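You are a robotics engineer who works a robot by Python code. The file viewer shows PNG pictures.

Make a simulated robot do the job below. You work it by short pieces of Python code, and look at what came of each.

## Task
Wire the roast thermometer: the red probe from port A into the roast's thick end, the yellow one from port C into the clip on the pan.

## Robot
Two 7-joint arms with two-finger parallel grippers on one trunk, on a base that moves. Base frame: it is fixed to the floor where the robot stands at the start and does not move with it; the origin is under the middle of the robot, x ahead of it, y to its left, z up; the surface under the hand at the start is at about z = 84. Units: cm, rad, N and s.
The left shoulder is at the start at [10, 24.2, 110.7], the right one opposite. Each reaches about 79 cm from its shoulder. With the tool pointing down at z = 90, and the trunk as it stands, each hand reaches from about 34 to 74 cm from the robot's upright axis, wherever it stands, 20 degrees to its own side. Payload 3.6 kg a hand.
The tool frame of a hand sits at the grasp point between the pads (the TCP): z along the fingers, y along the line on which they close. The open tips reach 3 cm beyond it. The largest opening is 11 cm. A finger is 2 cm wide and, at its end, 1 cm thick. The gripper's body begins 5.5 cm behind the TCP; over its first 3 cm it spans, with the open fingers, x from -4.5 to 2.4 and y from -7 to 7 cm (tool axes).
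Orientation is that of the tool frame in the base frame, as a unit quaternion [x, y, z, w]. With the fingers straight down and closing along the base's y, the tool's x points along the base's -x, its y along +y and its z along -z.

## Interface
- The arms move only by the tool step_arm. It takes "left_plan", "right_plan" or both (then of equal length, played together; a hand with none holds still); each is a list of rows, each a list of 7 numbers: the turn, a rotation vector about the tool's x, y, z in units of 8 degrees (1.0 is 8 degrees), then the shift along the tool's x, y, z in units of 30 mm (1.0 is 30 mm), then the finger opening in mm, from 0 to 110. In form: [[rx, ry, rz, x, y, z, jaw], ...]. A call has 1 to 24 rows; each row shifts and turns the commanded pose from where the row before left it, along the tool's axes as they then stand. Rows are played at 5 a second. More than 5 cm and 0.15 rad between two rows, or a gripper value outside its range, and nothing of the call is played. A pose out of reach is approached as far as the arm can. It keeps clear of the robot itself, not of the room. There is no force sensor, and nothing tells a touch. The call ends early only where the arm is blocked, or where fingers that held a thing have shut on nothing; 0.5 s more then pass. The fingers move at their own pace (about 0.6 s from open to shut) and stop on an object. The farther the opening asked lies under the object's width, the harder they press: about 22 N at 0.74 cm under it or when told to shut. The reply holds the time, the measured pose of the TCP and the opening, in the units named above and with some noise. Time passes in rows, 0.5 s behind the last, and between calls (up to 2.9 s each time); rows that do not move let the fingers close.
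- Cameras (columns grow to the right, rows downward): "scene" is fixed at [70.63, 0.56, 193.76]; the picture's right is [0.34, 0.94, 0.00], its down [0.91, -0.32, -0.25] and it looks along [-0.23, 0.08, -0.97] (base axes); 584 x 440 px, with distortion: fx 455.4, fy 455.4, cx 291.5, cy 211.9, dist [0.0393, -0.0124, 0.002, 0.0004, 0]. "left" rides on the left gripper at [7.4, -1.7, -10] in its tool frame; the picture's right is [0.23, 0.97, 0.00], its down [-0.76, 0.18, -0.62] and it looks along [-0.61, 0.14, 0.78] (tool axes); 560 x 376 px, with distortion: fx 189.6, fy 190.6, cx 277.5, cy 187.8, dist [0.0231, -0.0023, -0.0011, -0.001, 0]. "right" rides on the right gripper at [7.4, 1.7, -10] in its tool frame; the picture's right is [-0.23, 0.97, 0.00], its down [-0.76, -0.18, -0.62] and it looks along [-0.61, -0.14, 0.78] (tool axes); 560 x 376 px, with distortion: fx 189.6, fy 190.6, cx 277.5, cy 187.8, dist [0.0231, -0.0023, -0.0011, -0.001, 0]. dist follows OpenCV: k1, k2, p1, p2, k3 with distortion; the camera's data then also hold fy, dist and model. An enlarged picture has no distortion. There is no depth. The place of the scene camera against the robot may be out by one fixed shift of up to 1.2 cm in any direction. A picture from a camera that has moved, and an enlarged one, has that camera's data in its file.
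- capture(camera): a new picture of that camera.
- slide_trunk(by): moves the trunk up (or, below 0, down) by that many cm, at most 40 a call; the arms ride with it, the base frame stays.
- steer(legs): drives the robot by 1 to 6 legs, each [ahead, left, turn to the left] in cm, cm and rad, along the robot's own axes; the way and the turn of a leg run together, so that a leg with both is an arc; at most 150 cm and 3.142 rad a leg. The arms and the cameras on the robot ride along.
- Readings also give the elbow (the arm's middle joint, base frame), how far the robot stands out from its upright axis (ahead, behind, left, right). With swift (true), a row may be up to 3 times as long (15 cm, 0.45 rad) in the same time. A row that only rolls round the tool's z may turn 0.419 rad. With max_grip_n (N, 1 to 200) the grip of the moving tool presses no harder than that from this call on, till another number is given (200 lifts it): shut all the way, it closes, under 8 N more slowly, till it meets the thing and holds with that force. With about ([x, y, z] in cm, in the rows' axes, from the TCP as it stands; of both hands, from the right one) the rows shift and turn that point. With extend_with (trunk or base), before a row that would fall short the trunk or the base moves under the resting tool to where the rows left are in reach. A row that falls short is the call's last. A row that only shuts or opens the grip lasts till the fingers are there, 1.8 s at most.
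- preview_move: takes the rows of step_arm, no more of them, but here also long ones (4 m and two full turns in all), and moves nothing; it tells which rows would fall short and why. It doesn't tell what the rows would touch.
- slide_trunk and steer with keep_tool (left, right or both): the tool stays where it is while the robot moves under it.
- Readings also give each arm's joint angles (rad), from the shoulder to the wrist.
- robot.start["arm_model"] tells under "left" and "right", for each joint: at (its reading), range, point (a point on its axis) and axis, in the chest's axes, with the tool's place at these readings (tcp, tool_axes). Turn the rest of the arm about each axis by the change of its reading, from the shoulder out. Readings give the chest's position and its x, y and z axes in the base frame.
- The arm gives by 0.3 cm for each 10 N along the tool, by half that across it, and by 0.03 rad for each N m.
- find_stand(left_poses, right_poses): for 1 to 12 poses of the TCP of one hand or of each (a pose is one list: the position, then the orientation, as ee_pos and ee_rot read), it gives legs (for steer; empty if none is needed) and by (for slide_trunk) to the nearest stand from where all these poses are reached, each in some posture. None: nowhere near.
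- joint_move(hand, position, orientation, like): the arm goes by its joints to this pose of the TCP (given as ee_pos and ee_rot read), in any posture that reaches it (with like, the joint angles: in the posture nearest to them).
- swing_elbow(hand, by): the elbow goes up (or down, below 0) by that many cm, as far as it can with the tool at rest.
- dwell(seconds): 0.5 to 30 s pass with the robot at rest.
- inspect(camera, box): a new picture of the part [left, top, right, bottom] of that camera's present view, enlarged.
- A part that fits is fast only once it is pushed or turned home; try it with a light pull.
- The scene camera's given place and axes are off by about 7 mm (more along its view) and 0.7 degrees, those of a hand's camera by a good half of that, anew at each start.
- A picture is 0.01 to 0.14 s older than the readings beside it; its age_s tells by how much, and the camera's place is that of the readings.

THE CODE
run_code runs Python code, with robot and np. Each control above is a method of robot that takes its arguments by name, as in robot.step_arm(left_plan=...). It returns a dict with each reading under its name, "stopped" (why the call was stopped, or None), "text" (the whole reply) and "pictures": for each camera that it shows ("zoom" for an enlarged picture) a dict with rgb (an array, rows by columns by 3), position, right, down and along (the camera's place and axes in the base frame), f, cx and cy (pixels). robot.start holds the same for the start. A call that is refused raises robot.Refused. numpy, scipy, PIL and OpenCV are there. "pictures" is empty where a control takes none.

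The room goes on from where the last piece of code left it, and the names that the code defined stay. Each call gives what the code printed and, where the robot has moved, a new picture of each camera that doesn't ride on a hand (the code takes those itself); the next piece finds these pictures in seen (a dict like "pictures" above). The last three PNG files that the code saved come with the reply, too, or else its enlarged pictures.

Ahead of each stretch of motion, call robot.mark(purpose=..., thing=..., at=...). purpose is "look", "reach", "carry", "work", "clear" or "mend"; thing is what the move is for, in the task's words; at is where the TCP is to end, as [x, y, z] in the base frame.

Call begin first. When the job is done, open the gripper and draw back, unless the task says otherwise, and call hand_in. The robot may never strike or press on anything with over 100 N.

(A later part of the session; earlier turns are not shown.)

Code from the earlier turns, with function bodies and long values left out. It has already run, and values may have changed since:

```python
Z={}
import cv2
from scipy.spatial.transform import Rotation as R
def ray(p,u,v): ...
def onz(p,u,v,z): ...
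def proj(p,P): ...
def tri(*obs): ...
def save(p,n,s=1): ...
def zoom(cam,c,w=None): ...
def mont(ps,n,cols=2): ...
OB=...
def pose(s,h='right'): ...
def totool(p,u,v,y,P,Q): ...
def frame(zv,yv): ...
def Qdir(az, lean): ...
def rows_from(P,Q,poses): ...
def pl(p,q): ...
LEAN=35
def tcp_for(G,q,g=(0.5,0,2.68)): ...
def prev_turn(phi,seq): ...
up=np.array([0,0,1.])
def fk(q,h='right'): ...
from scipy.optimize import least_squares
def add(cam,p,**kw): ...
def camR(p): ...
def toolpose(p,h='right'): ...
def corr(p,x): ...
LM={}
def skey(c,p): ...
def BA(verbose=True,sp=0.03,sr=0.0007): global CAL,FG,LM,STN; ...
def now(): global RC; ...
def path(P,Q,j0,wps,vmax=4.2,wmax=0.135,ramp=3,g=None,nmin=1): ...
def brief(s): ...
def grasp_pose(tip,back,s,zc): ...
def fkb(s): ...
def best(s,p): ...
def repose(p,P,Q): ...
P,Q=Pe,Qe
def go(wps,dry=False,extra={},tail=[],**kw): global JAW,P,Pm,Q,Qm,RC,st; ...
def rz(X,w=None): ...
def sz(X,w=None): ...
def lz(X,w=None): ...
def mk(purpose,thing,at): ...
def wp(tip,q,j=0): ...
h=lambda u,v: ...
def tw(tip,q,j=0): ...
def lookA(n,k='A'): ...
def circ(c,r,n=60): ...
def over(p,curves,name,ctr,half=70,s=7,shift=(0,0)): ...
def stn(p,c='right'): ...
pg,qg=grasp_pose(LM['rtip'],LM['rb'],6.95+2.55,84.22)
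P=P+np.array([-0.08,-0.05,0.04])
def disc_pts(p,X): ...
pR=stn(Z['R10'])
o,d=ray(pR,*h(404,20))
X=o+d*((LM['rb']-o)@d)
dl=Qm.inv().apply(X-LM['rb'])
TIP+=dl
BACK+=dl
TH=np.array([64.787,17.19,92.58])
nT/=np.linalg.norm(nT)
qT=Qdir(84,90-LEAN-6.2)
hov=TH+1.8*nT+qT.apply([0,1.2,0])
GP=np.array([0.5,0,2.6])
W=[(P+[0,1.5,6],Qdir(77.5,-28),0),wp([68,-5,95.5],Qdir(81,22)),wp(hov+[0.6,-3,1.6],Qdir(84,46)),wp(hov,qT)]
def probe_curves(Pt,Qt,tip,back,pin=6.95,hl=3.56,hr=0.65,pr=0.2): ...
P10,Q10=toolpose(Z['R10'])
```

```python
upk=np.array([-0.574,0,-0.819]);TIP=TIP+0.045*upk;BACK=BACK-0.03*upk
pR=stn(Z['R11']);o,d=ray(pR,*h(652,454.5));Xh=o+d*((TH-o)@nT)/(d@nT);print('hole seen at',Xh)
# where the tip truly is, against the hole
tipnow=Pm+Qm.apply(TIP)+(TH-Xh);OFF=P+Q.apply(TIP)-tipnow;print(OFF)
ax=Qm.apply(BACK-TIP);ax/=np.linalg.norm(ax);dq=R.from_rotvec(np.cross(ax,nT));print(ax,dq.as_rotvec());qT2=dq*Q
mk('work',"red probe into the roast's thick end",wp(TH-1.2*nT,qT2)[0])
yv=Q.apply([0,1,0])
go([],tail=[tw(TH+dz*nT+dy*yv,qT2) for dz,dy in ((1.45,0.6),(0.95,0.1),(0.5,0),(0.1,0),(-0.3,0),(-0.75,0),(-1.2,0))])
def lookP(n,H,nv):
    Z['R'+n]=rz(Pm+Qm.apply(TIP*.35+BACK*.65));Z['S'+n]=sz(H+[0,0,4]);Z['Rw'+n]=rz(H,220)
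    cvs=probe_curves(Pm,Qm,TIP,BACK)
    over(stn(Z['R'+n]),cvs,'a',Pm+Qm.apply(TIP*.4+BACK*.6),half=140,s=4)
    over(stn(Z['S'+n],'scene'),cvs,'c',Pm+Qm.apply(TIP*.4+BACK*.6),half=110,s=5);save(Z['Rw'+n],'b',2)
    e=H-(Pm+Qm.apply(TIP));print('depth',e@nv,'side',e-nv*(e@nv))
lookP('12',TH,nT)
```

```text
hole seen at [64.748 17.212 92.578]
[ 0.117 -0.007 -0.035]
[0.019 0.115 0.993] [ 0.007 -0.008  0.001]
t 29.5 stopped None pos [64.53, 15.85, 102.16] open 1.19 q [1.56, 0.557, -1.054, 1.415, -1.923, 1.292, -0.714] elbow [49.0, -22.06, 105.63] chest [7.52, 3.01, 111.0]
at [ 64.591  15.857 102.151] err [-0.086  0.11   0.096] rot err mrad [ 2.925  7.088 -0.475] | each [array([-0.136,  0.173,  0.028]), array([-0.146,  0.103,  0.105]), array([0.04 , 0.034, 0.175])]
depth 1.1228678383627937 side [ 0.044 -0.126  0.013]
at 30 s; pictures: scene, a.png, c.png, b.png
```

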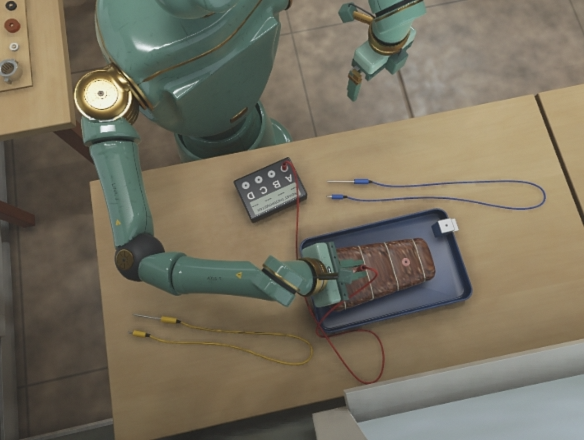

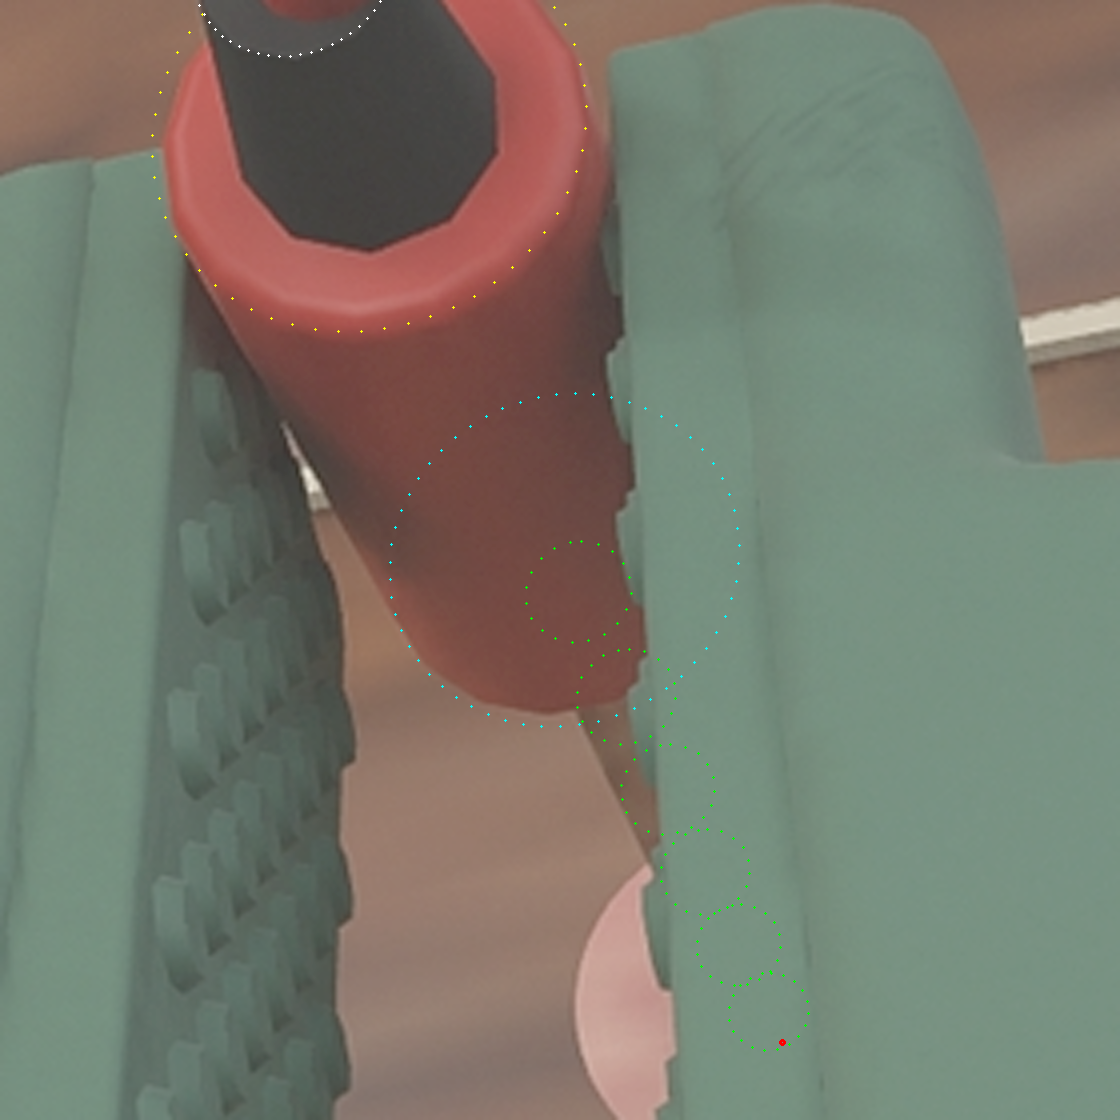

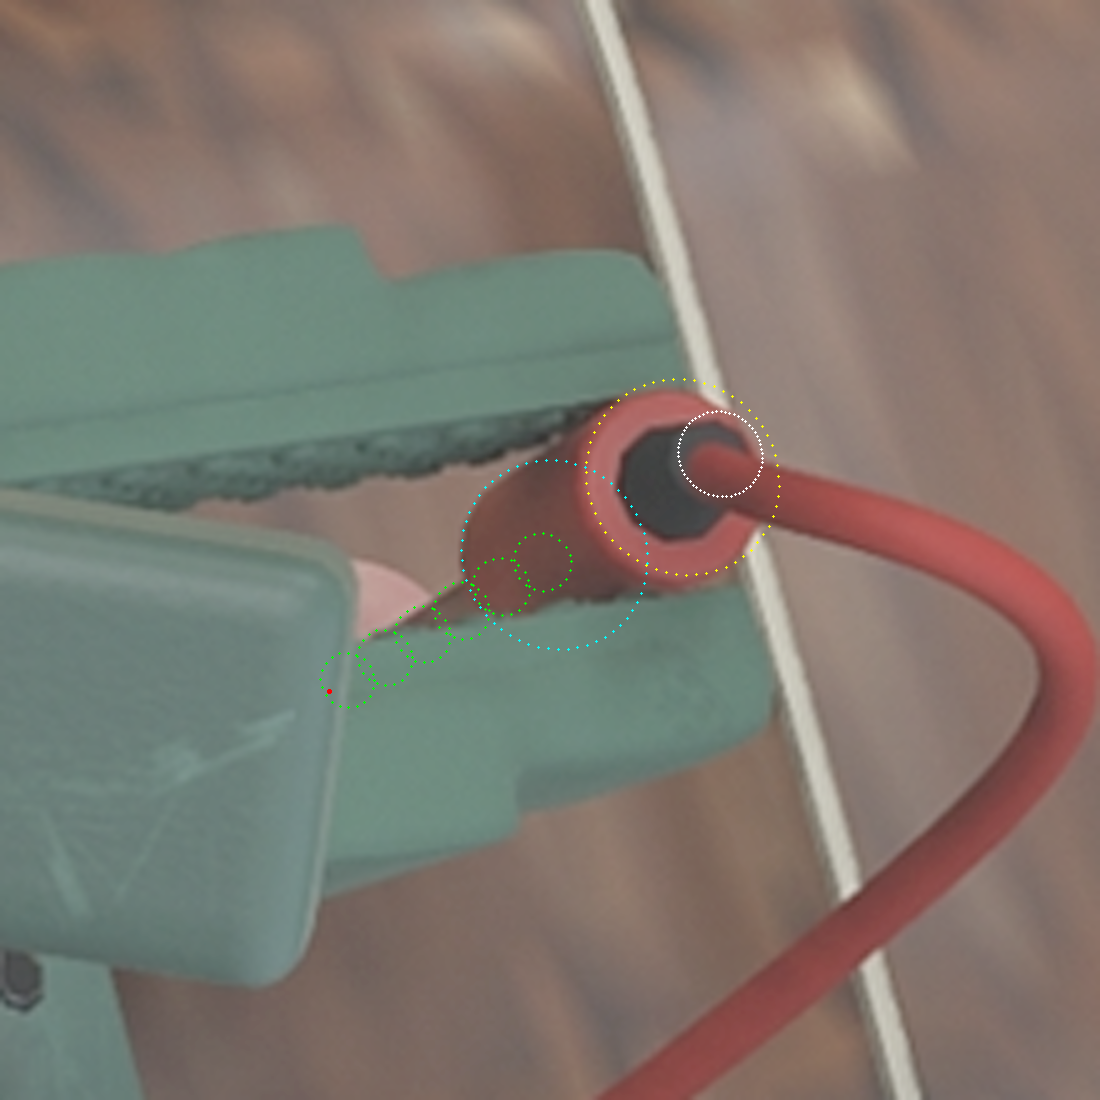

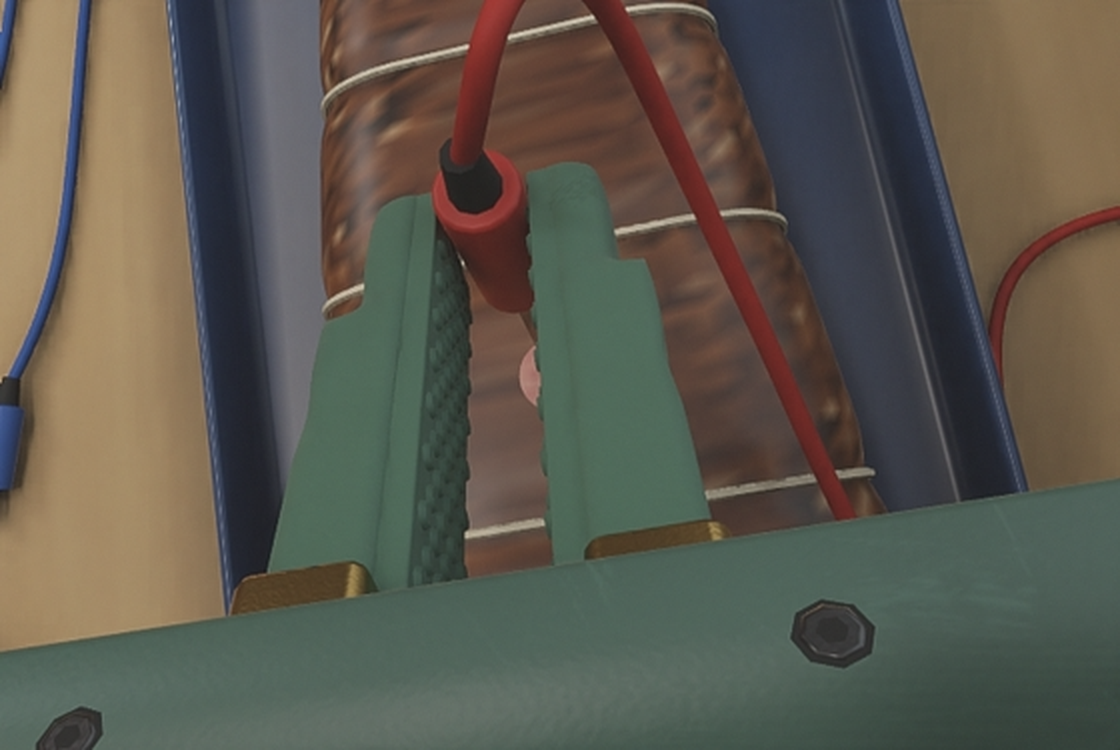

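```python
OFF=OFF+[0,-0.06,0]
mk('work',"red probe into the roast's thick end",wp(TH-4.5*nT,qT2)[0])
def depth(H,nv):
    e=H-(Pm+Qm.apply(TIP));return float(e@nv),e-nv*(e@nv)
dc=1.2
for dn in [2.9,3.6,4.3,5.0,5.7]:
    n=int(np.ceil((dn-dc)/0.45))
    ok=go([],tail=[tw(TH-x*nT,qT2) for x in np.linspace(dc,dn,n+1)[1:]]);dc=dn
    dm,sd=depth(TH,nT);print('>> cmd',dc,'depth',dm,sd)
    if not ok or dc-dm>0.27: break
lookP('13',TH,nT)
```

```text
t 30.7 stopped None pos [64.66, 15.51, 101.12] open 1.19 q [1.525, 0.571, -1.044, 1.426, -1.916, 1.262, -0.724] elbow [48.92, -22.41, 104.74] chest [7.57, 2.97, 111.02]
at [ 64.73   15.467 101.078] err [ 0.072 -0.036  0.713] rot err mrad [17.784  3.311  0.299] | each [array([ 0.097, -0.02 ,  0.657]), array([0.002, 0.007, 0.755]), array([ 0.109, -0.1  ,  0.744])]
>> cmd 2.9 depth 2.1907059406248623 [-0.146 -0.011  0.003]
depth 2.1907059406248623 side [-0.146 -0.011  0.003]
at 31 s; pictures: scene, a.png, c.png, b.png
```

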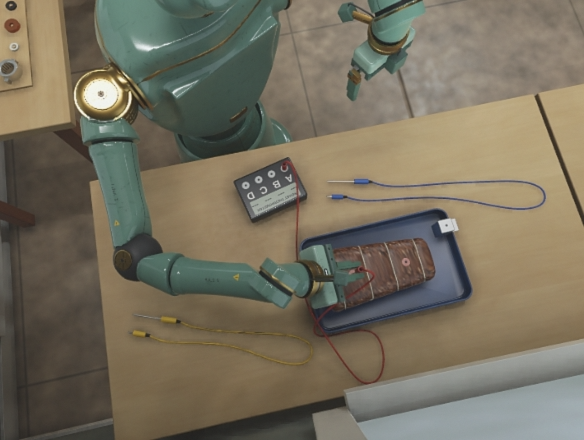

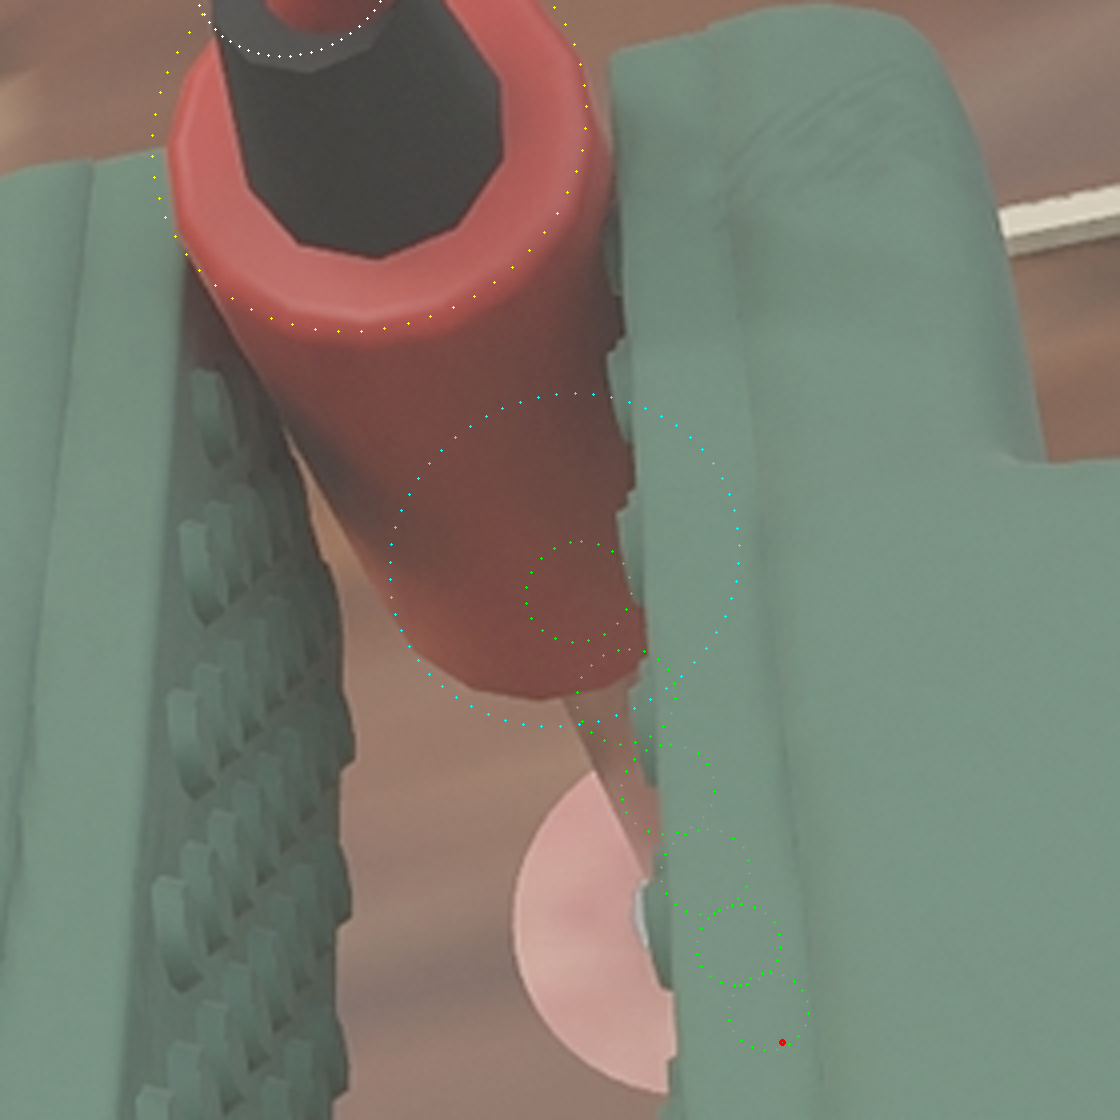

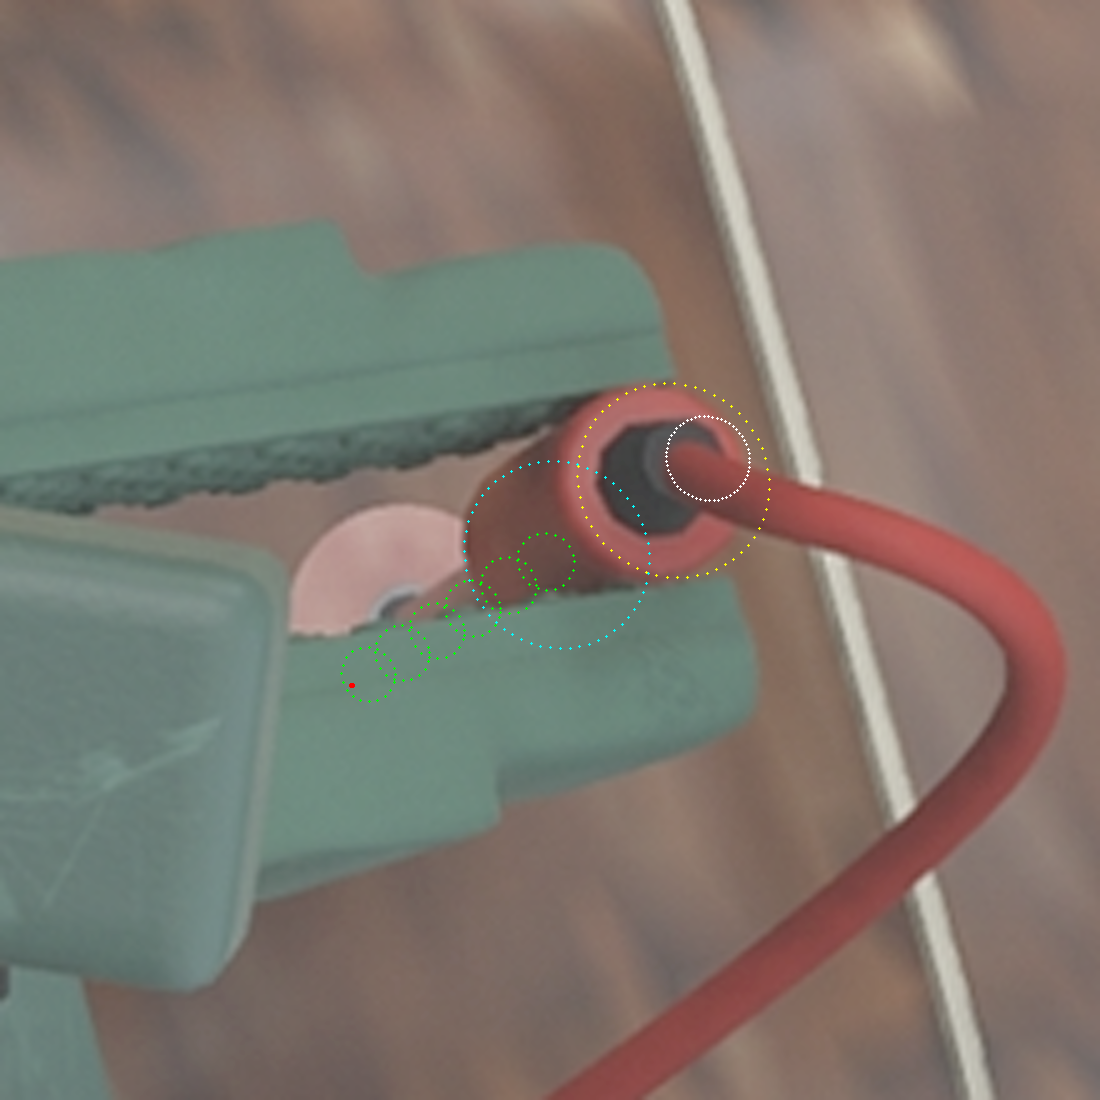

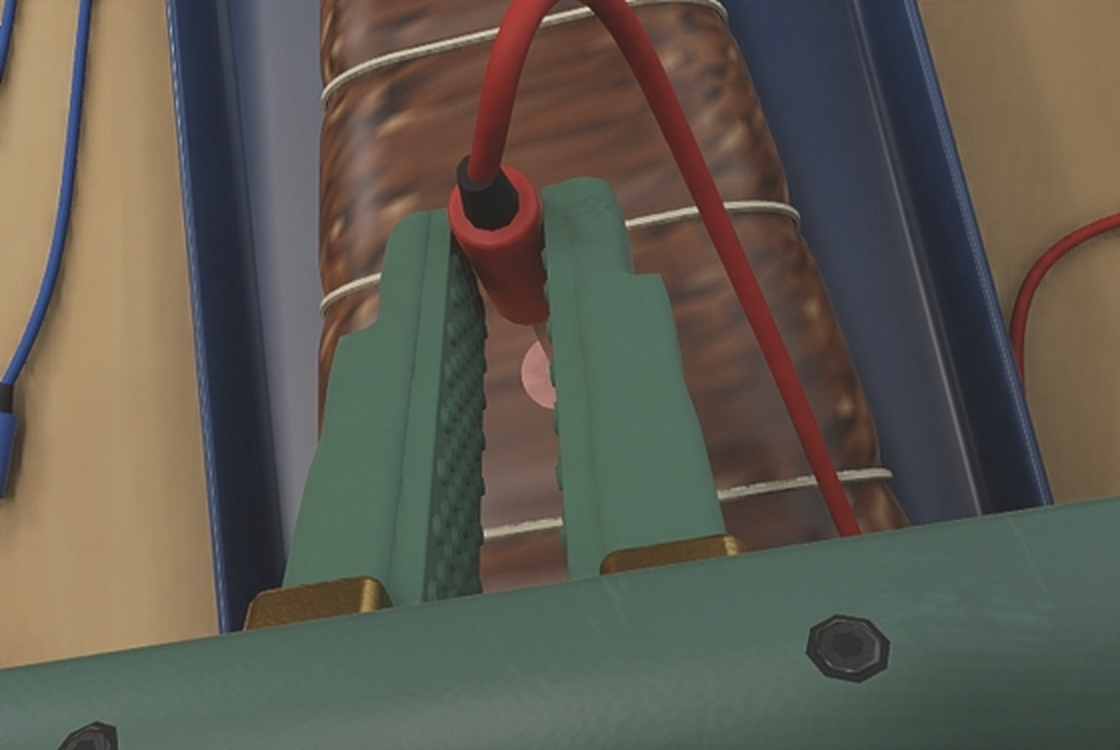

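```python
def crop2uv(p,ctr,half,s,u,v):
    c=proj(p,ctr).astype(int);l,t=max(c[0]-half,0),max(c[1]-half,0);return (u+.5)/s-.5+l,(v+.5)/s-.5+t
ctr=Pm+Qm.apply(TIP*.4+BACK*.6);pS=stn(Z['S13'],'scene')
top=onz(pS,*crop2uv(pS,ctr,110,5,657,479),(Pm+Qm.apply(BACK))[2]-1.0);hole=onz(pS,*crop2uv(pS,ctr,110,5,410,625),TH[2]);print(top,hole,(top-TH)/np.linalg.norm(top-TH))
mk('work',"light pull on the red probe",wp(TH-2.0*nT,qT2)[0])
go([],tail=[tw(TH-x*nT,qT2) for x in (2.55,2.25,2.02)])
lookP('14',TH,nT)
```

```text
[ 64.939  17.782 100.866] [64.778 17.188 92.58 ] [0.018 0.071 0.997]
t 31.5 stopped None pos [64.66, 15.55, 101.15] open 1.19 q [1.543, 0.567, -1.058, 1.424, -1.925, 1.279, -0.714] elbow [49.05, -22.34, 105.5] chest [7.6, 2.97, 110.93]
at [ 64.691  15.489 101.087] err [ 0.024 -0.109 -0.153] rot err mrad [-0.187  7.531 -2.395] | each [array([-0.004, -0.043, -0.199]), array([-0.007, -0.048, -0.09 ]), array([ 0.09 , -0.256, -0.155])]
depth 2.226753545700049 side [-0.066  0.156 -0.016]
at 32 s; pictures: scene, a.png, c.png, b.png
```

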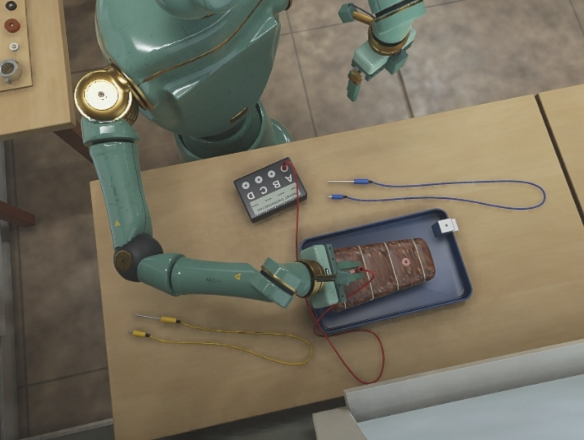

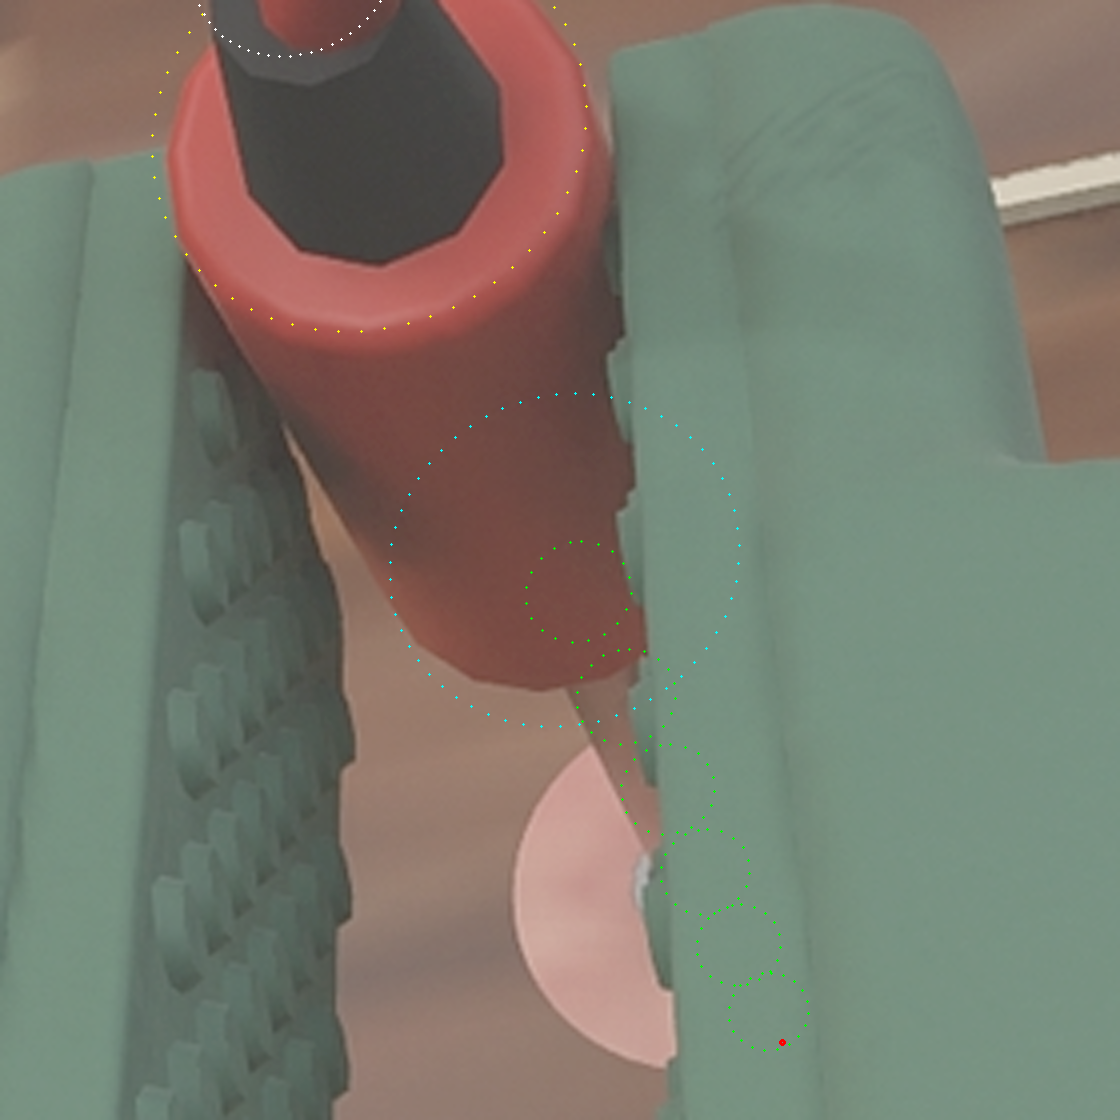

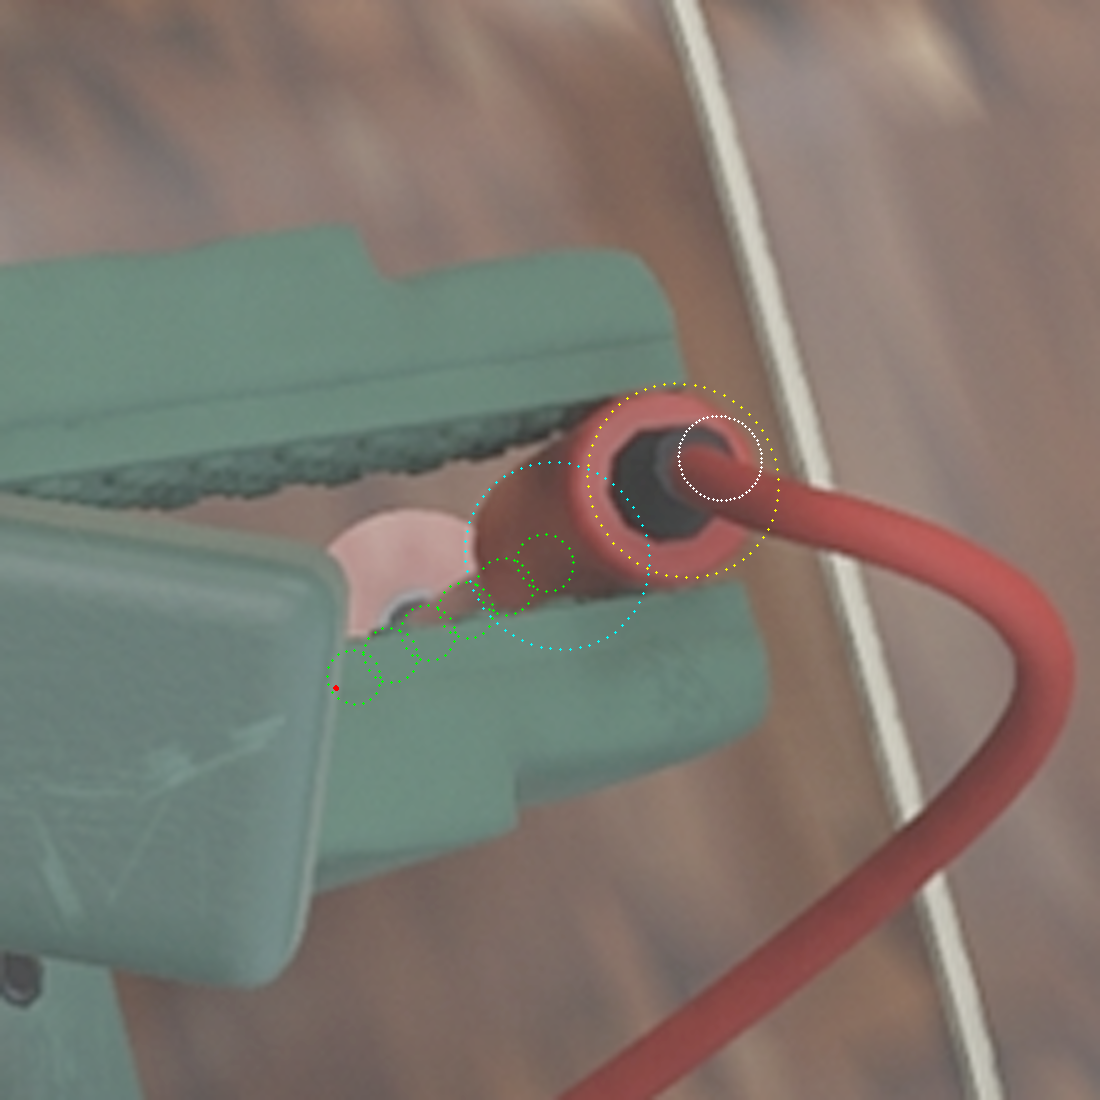

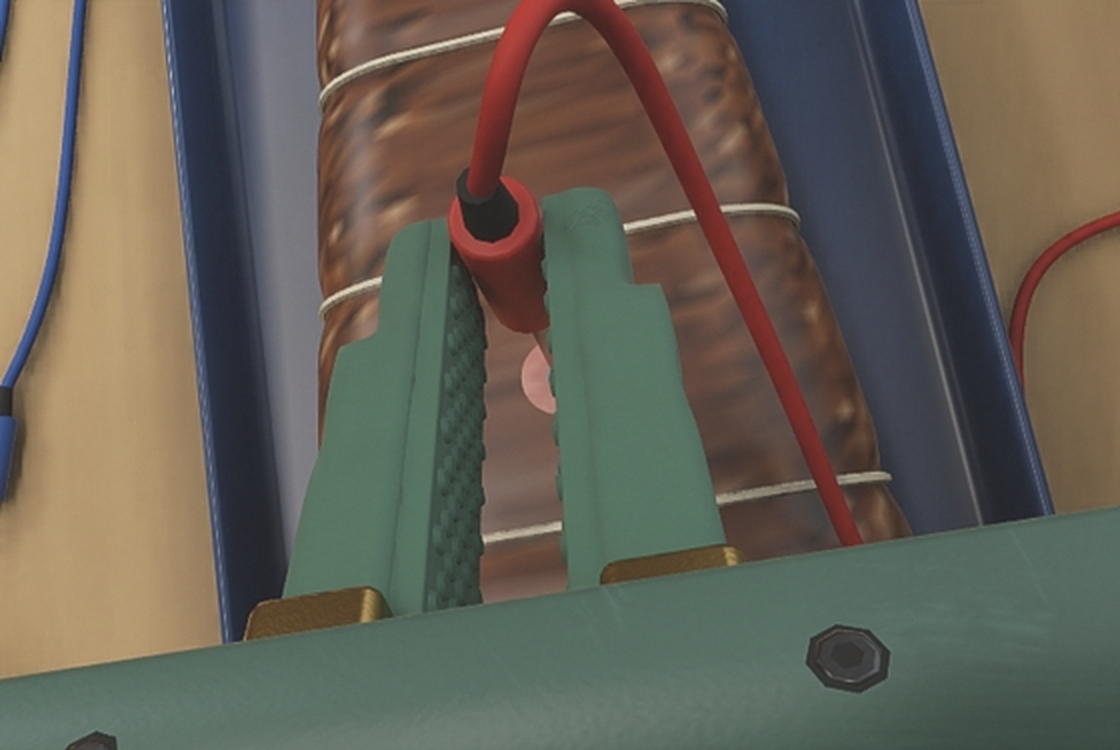

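```python
ctr=Pm+Qm.apply(TIP*.4+BACK*.6);pS=stn(Z['S14'],'scene')
top=onz(pS,*crop2uv(pS,ctr,110,5,667,484),100.87);print(top,(top-TH)/np.linalg.norm(top-TH))
P14,Pm14,Qm14=P.copy(),Pm.copy(),Qm
q1=R.from_rotvec([0.022,0,0])*Q
p1=P+np.array([0.07,-0.40,-0.27])
mk('work',"red probe into the roast's thick end",p1)
go([],tail=[((P+p1)/2,R.from_rotvec([0.011,0,0])*Q,0),(p1,q1,0)])
print('moved',Pm-Pm14,(Qm*Qm14.inv()).as_rotvec())
lookP('15',TH,nT)
```

```text
[ 64.939  17.781 100.87 ] [0.018 0.071 0.997]
t 32.1 stopped None pos [64.54, 15.25, 101.08] open 1.19 q [1.522, 0.581, -1.04, 1.442, -1.916, 1.257, -0.714] elbow [49.04, -22.9, 104.63] chest [7.56, 2.97, 110.96]
at [ 64.64   15.216 101.122] err [-0.097  0.018  0.152] rot err mrad [ 0.426  2.821 -3.352] | each [array([-0.125,  0.082,  0.115]), array([-0.197,  0.052,  0.11 ]), array([ 0.039, -0.099,  0.243])]
moved [-0.051 -0.272  0.035] [ 0.023 -0.005 -0.001]
depth 2.162380344479185 side [-0.067  0.194 -0.02 ]
at 32 s; pictures: scene, a.png, c.png, b.png
```

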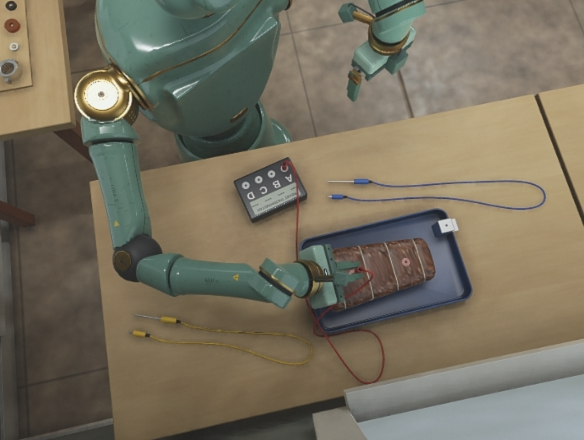

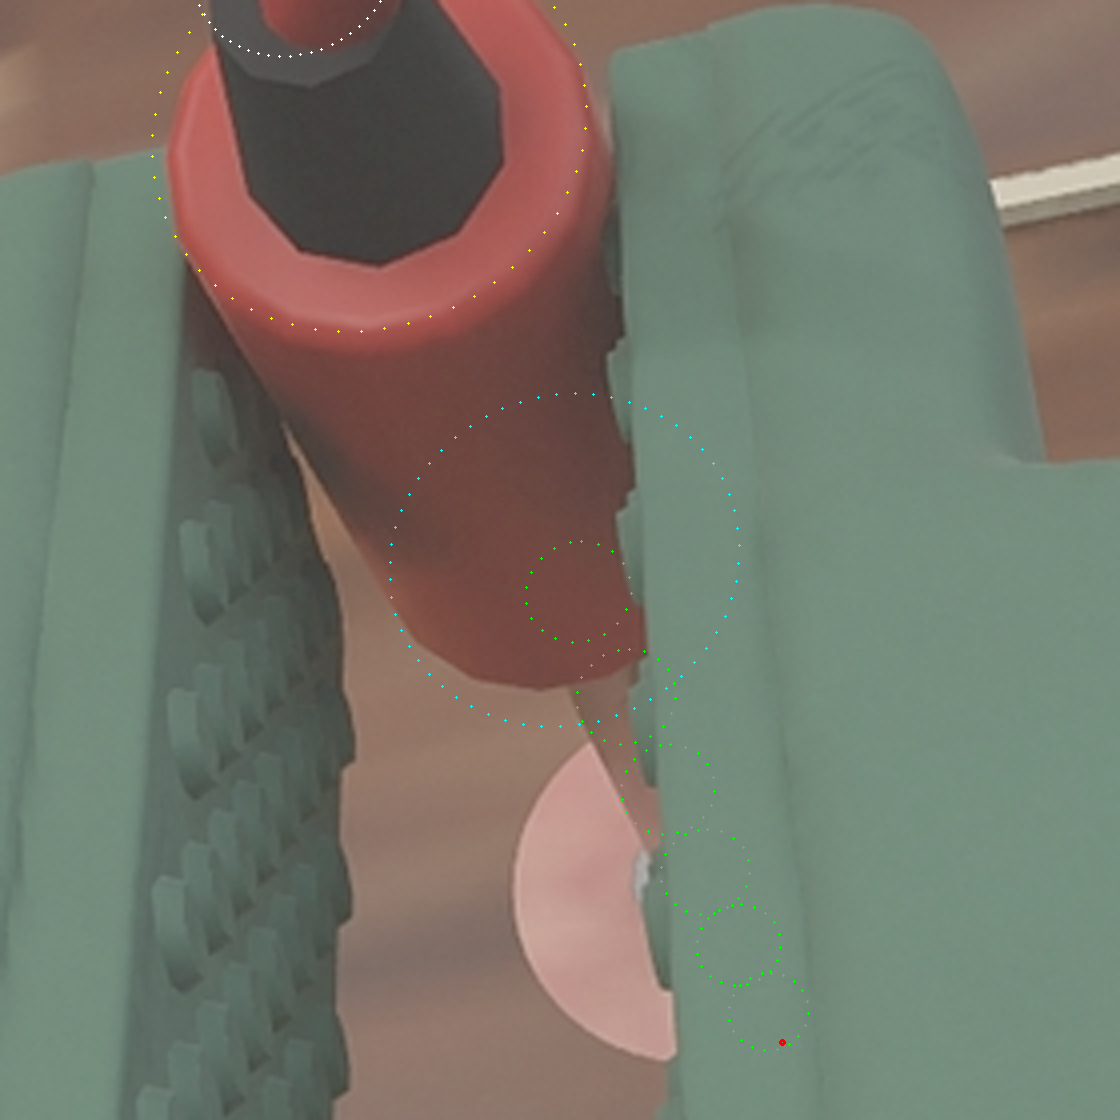

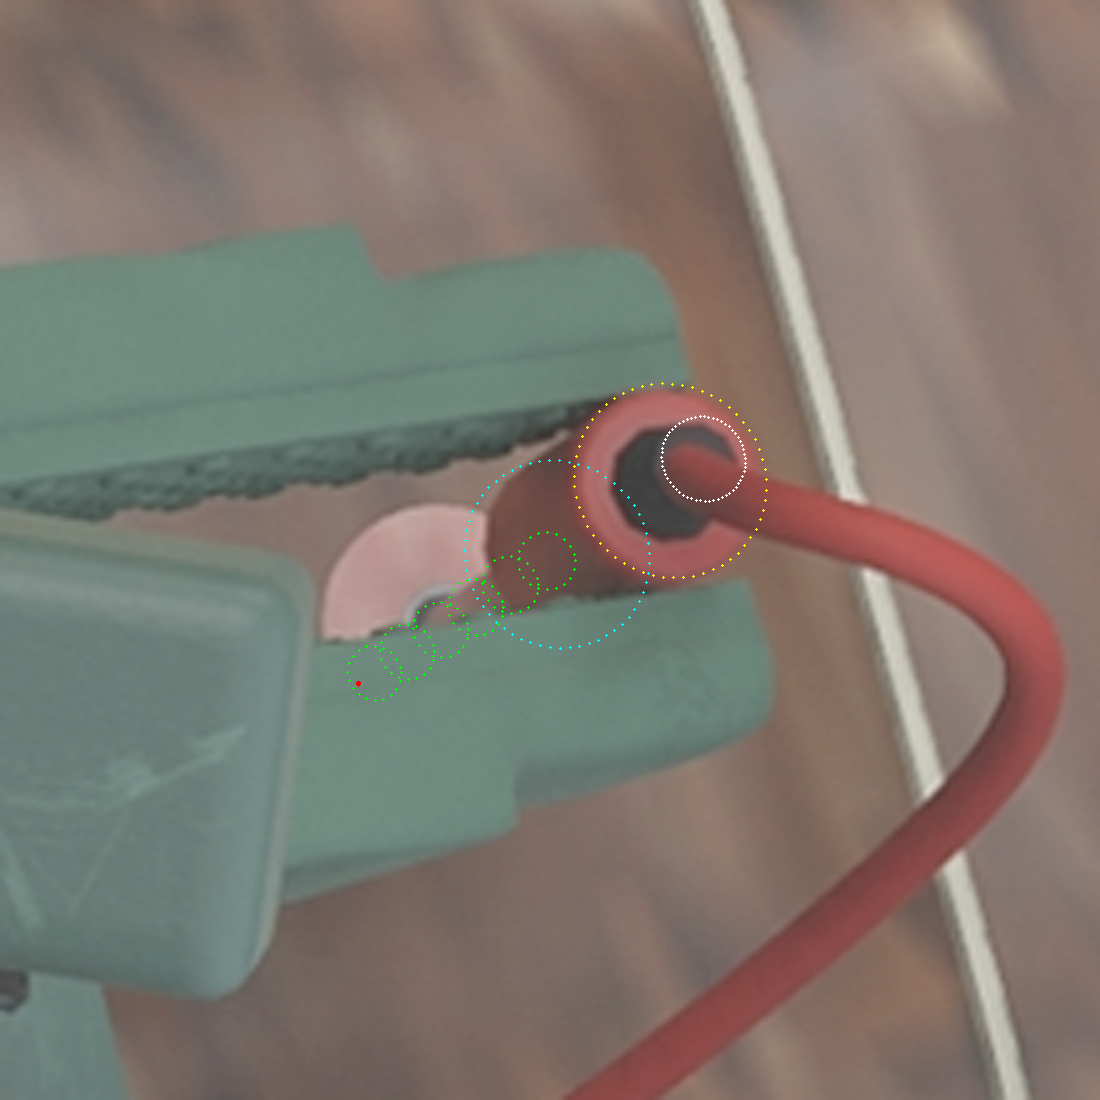

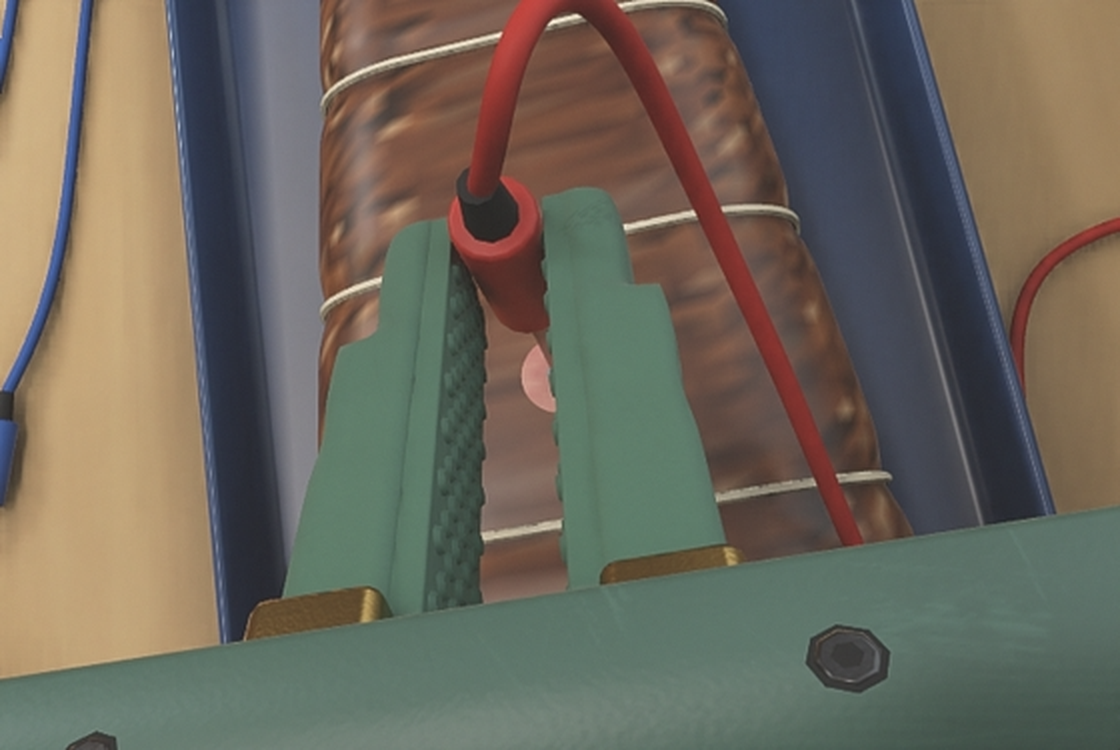

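```python
ctr=Pm+Qm.apply(TIP*.4+BACK*.6);pS=stn(Z['S15'],'scene')
top=onz(pS,*crop2uv(pS,ctr,110,5,669,483),100.88);print('top',top,(top-TH)/np.linalg.norm(top-TH))
TIP=TIP-0.39*upk;BACK=BACK+0.095*upk
a_t=(BACK-TIP)/np.linalg.norm(BACK-TIP)
print('model top',Pm+Qm.apply(TIP+10.51*a_t),'tip',Pm+Qm.apply(TIP),'axis',Qm.apply(a_t))
ax=Qm.apply(a_t);dq=R.from_rotvec(np.cross(ax,up));qT3=dq*Q;print(dq.as_rotvec())
mt=Pm+Qm.apply(TIP+10.51*a_t);tipnow=Pm+Qm.apply(TIP)+0.7*(top-mt)*[1,1,0]
OFF=P+Q.apply(TIP)-tipnow;OFF[2]=-0.04;print('OFF',OFF)
mk('work',"red probe into the roast's thick end",wp(TH-4.5*up,qT3)[0])
w1=tw(TH-2.3*up,qT3)
go([],tail=[((P+w1[0])/2,R.from_rotvec(dq.as_rotvec()/2)*Q,0),w1,tw(TH-2.55*up,qT3),tw(TH-2.8*up,qT3)]);dc=2.8
dm,sd=depth(TH,up);print('>> cmd',dc,'depth',dm,sd)
while dc-dm<0.25 and dc<6.9:
    dn=dm+0.7
    ok=go([],tail=[tw(TH-x*up,qT3) for x in np.linspace(dc,dn,3)[1:]]);dc=dn
    dm,sd=depth(TH,up);print('>> cmd',dc,'depth',dm,sd)
    if not ok: break
lookP('16',TH,up)
```

```text
top [ 64.913  17.625 100.88 ] [0.015 0.052 0.999]
model top [ 64.895  17.577 100.922] tip [64.872 17.148 90.421] axis [0.002 0.041 0.999]
[ 0.041 -0.002  0.   ]
OFF [ 0.108 -0.055 -0.04 ]
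t 33.4 stopped None pos [64.6, 14.82, 100.45] open 1.19 q [1.473, 0.604, -1.011, 1.473, -1.899, 1.204, -0.717] elbow [48.7, -23.88, 103.53] chest [7.58, 3.0, 110.95]
at [ 64.606  14.839 100.421] err [-0.01   0.068  0.067] rot err mrad [ 3.816 -0.142 -4.086] | each [array([-0.032,  0.112,  0.086]), array([-0.016,  0.049,  0.096]), array([0.025, 0.029, 0.013])]
>> cmd 2.8 depth 2.7635994667312644 [-0.11  -0.052  0.   ]
t 34.1 stopped None pos [64.48, 14.81, 99.93] open 1.19 q [1.461, 0.604, -1.012, 1.471, -1.897, 1.196, -0.723] elbow [48.22, -23.89, 102.99] chest [7.56, 2.99, 110.95]
at [64.61  14.806 99.902] err [-0.006  0.035  0.212] rot err mrad [ 3.63   1.394 -3.522] | each [array([-0.049,  0.089,  0.117]), array([-0.136,  0.039,  0.24 ]), array([ 0.181, -0.039,  0.307])]
>> cmd 3.4635994667312646 depth 3.2833208801162215 [-0.096 -0.017  0.   ]
t 34.8 stopped None pos [64.54, 14.91, 99.38] open 1.19 q [1.452, 0.604, -1.012, 1.47, -1.895, 1.189, -0.726] elbow [48.08, -23.8, 102.86] chest [7.55, 2.99, 110.95]
at [64.611 14.82  99.409] err [-0.005  0.048  0.239] rot err mrad [ 5.069  1.906 -1.795] | each [array([-0.065,  0.091,  0.204]), array([-0.076,  0.139,  0.21 ]), array([ 0.145, -0.097,  0.313])]
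>> cmd 3.9833208801162217 depth 3.7730320067408343 [-0.087 -0.046  0.   ]
t 35.5 stopped None pos [64.62, 14.9, 98.99] open 1.19 q [1.442, 0.604, -1.014, 1.47, -1.897, 1.18, -0.73] elbow [48.41, -23.92, 102.68] chest [7.55, 2.99, 110.96]
at [64.61  14.821 98.942] err [-0.006  0.049  0.261] rot err mrad [ 4.352  1.153 -1.38 ] | each [array([-0.057,  0.099,  0.148]), array([0.004, 0.129, 0.309]), array([ 0.051, -0.094,  0.361])]
>> cmd 4.4730320067408345 depth 4.241593128437032 [-0.093 -0.04   0.   ]
t 36.1 stopped None pos [64.59, 14.85, 98.94] open 1.19 q [1.436, 0.606, -1.011, 1.473, -1.895, 1.171, -0.731] elbow [47.83, -24.04, 102.36] chest [7.35, 2.99, 111.12]
at [64.509 14.808 98.94 ] err [-0.107  0.037  0.728] rot err mrad [ 9.171 -2.203 -2.065] | each [array([-0.238,  0.089,  0.747]), array([-0.026,  0.079,  0.728]), array([-0.017, -0.074,  0.704])]
>> cmd 4.941593128437032 depth 4.230681228672168 [-0.03  -0.078  0.   ]
depth 4.230681228672168 side [-0.03  -0.078  0.   ]
at 36 s; pictures: scene, a.png, c.png, b.png
```

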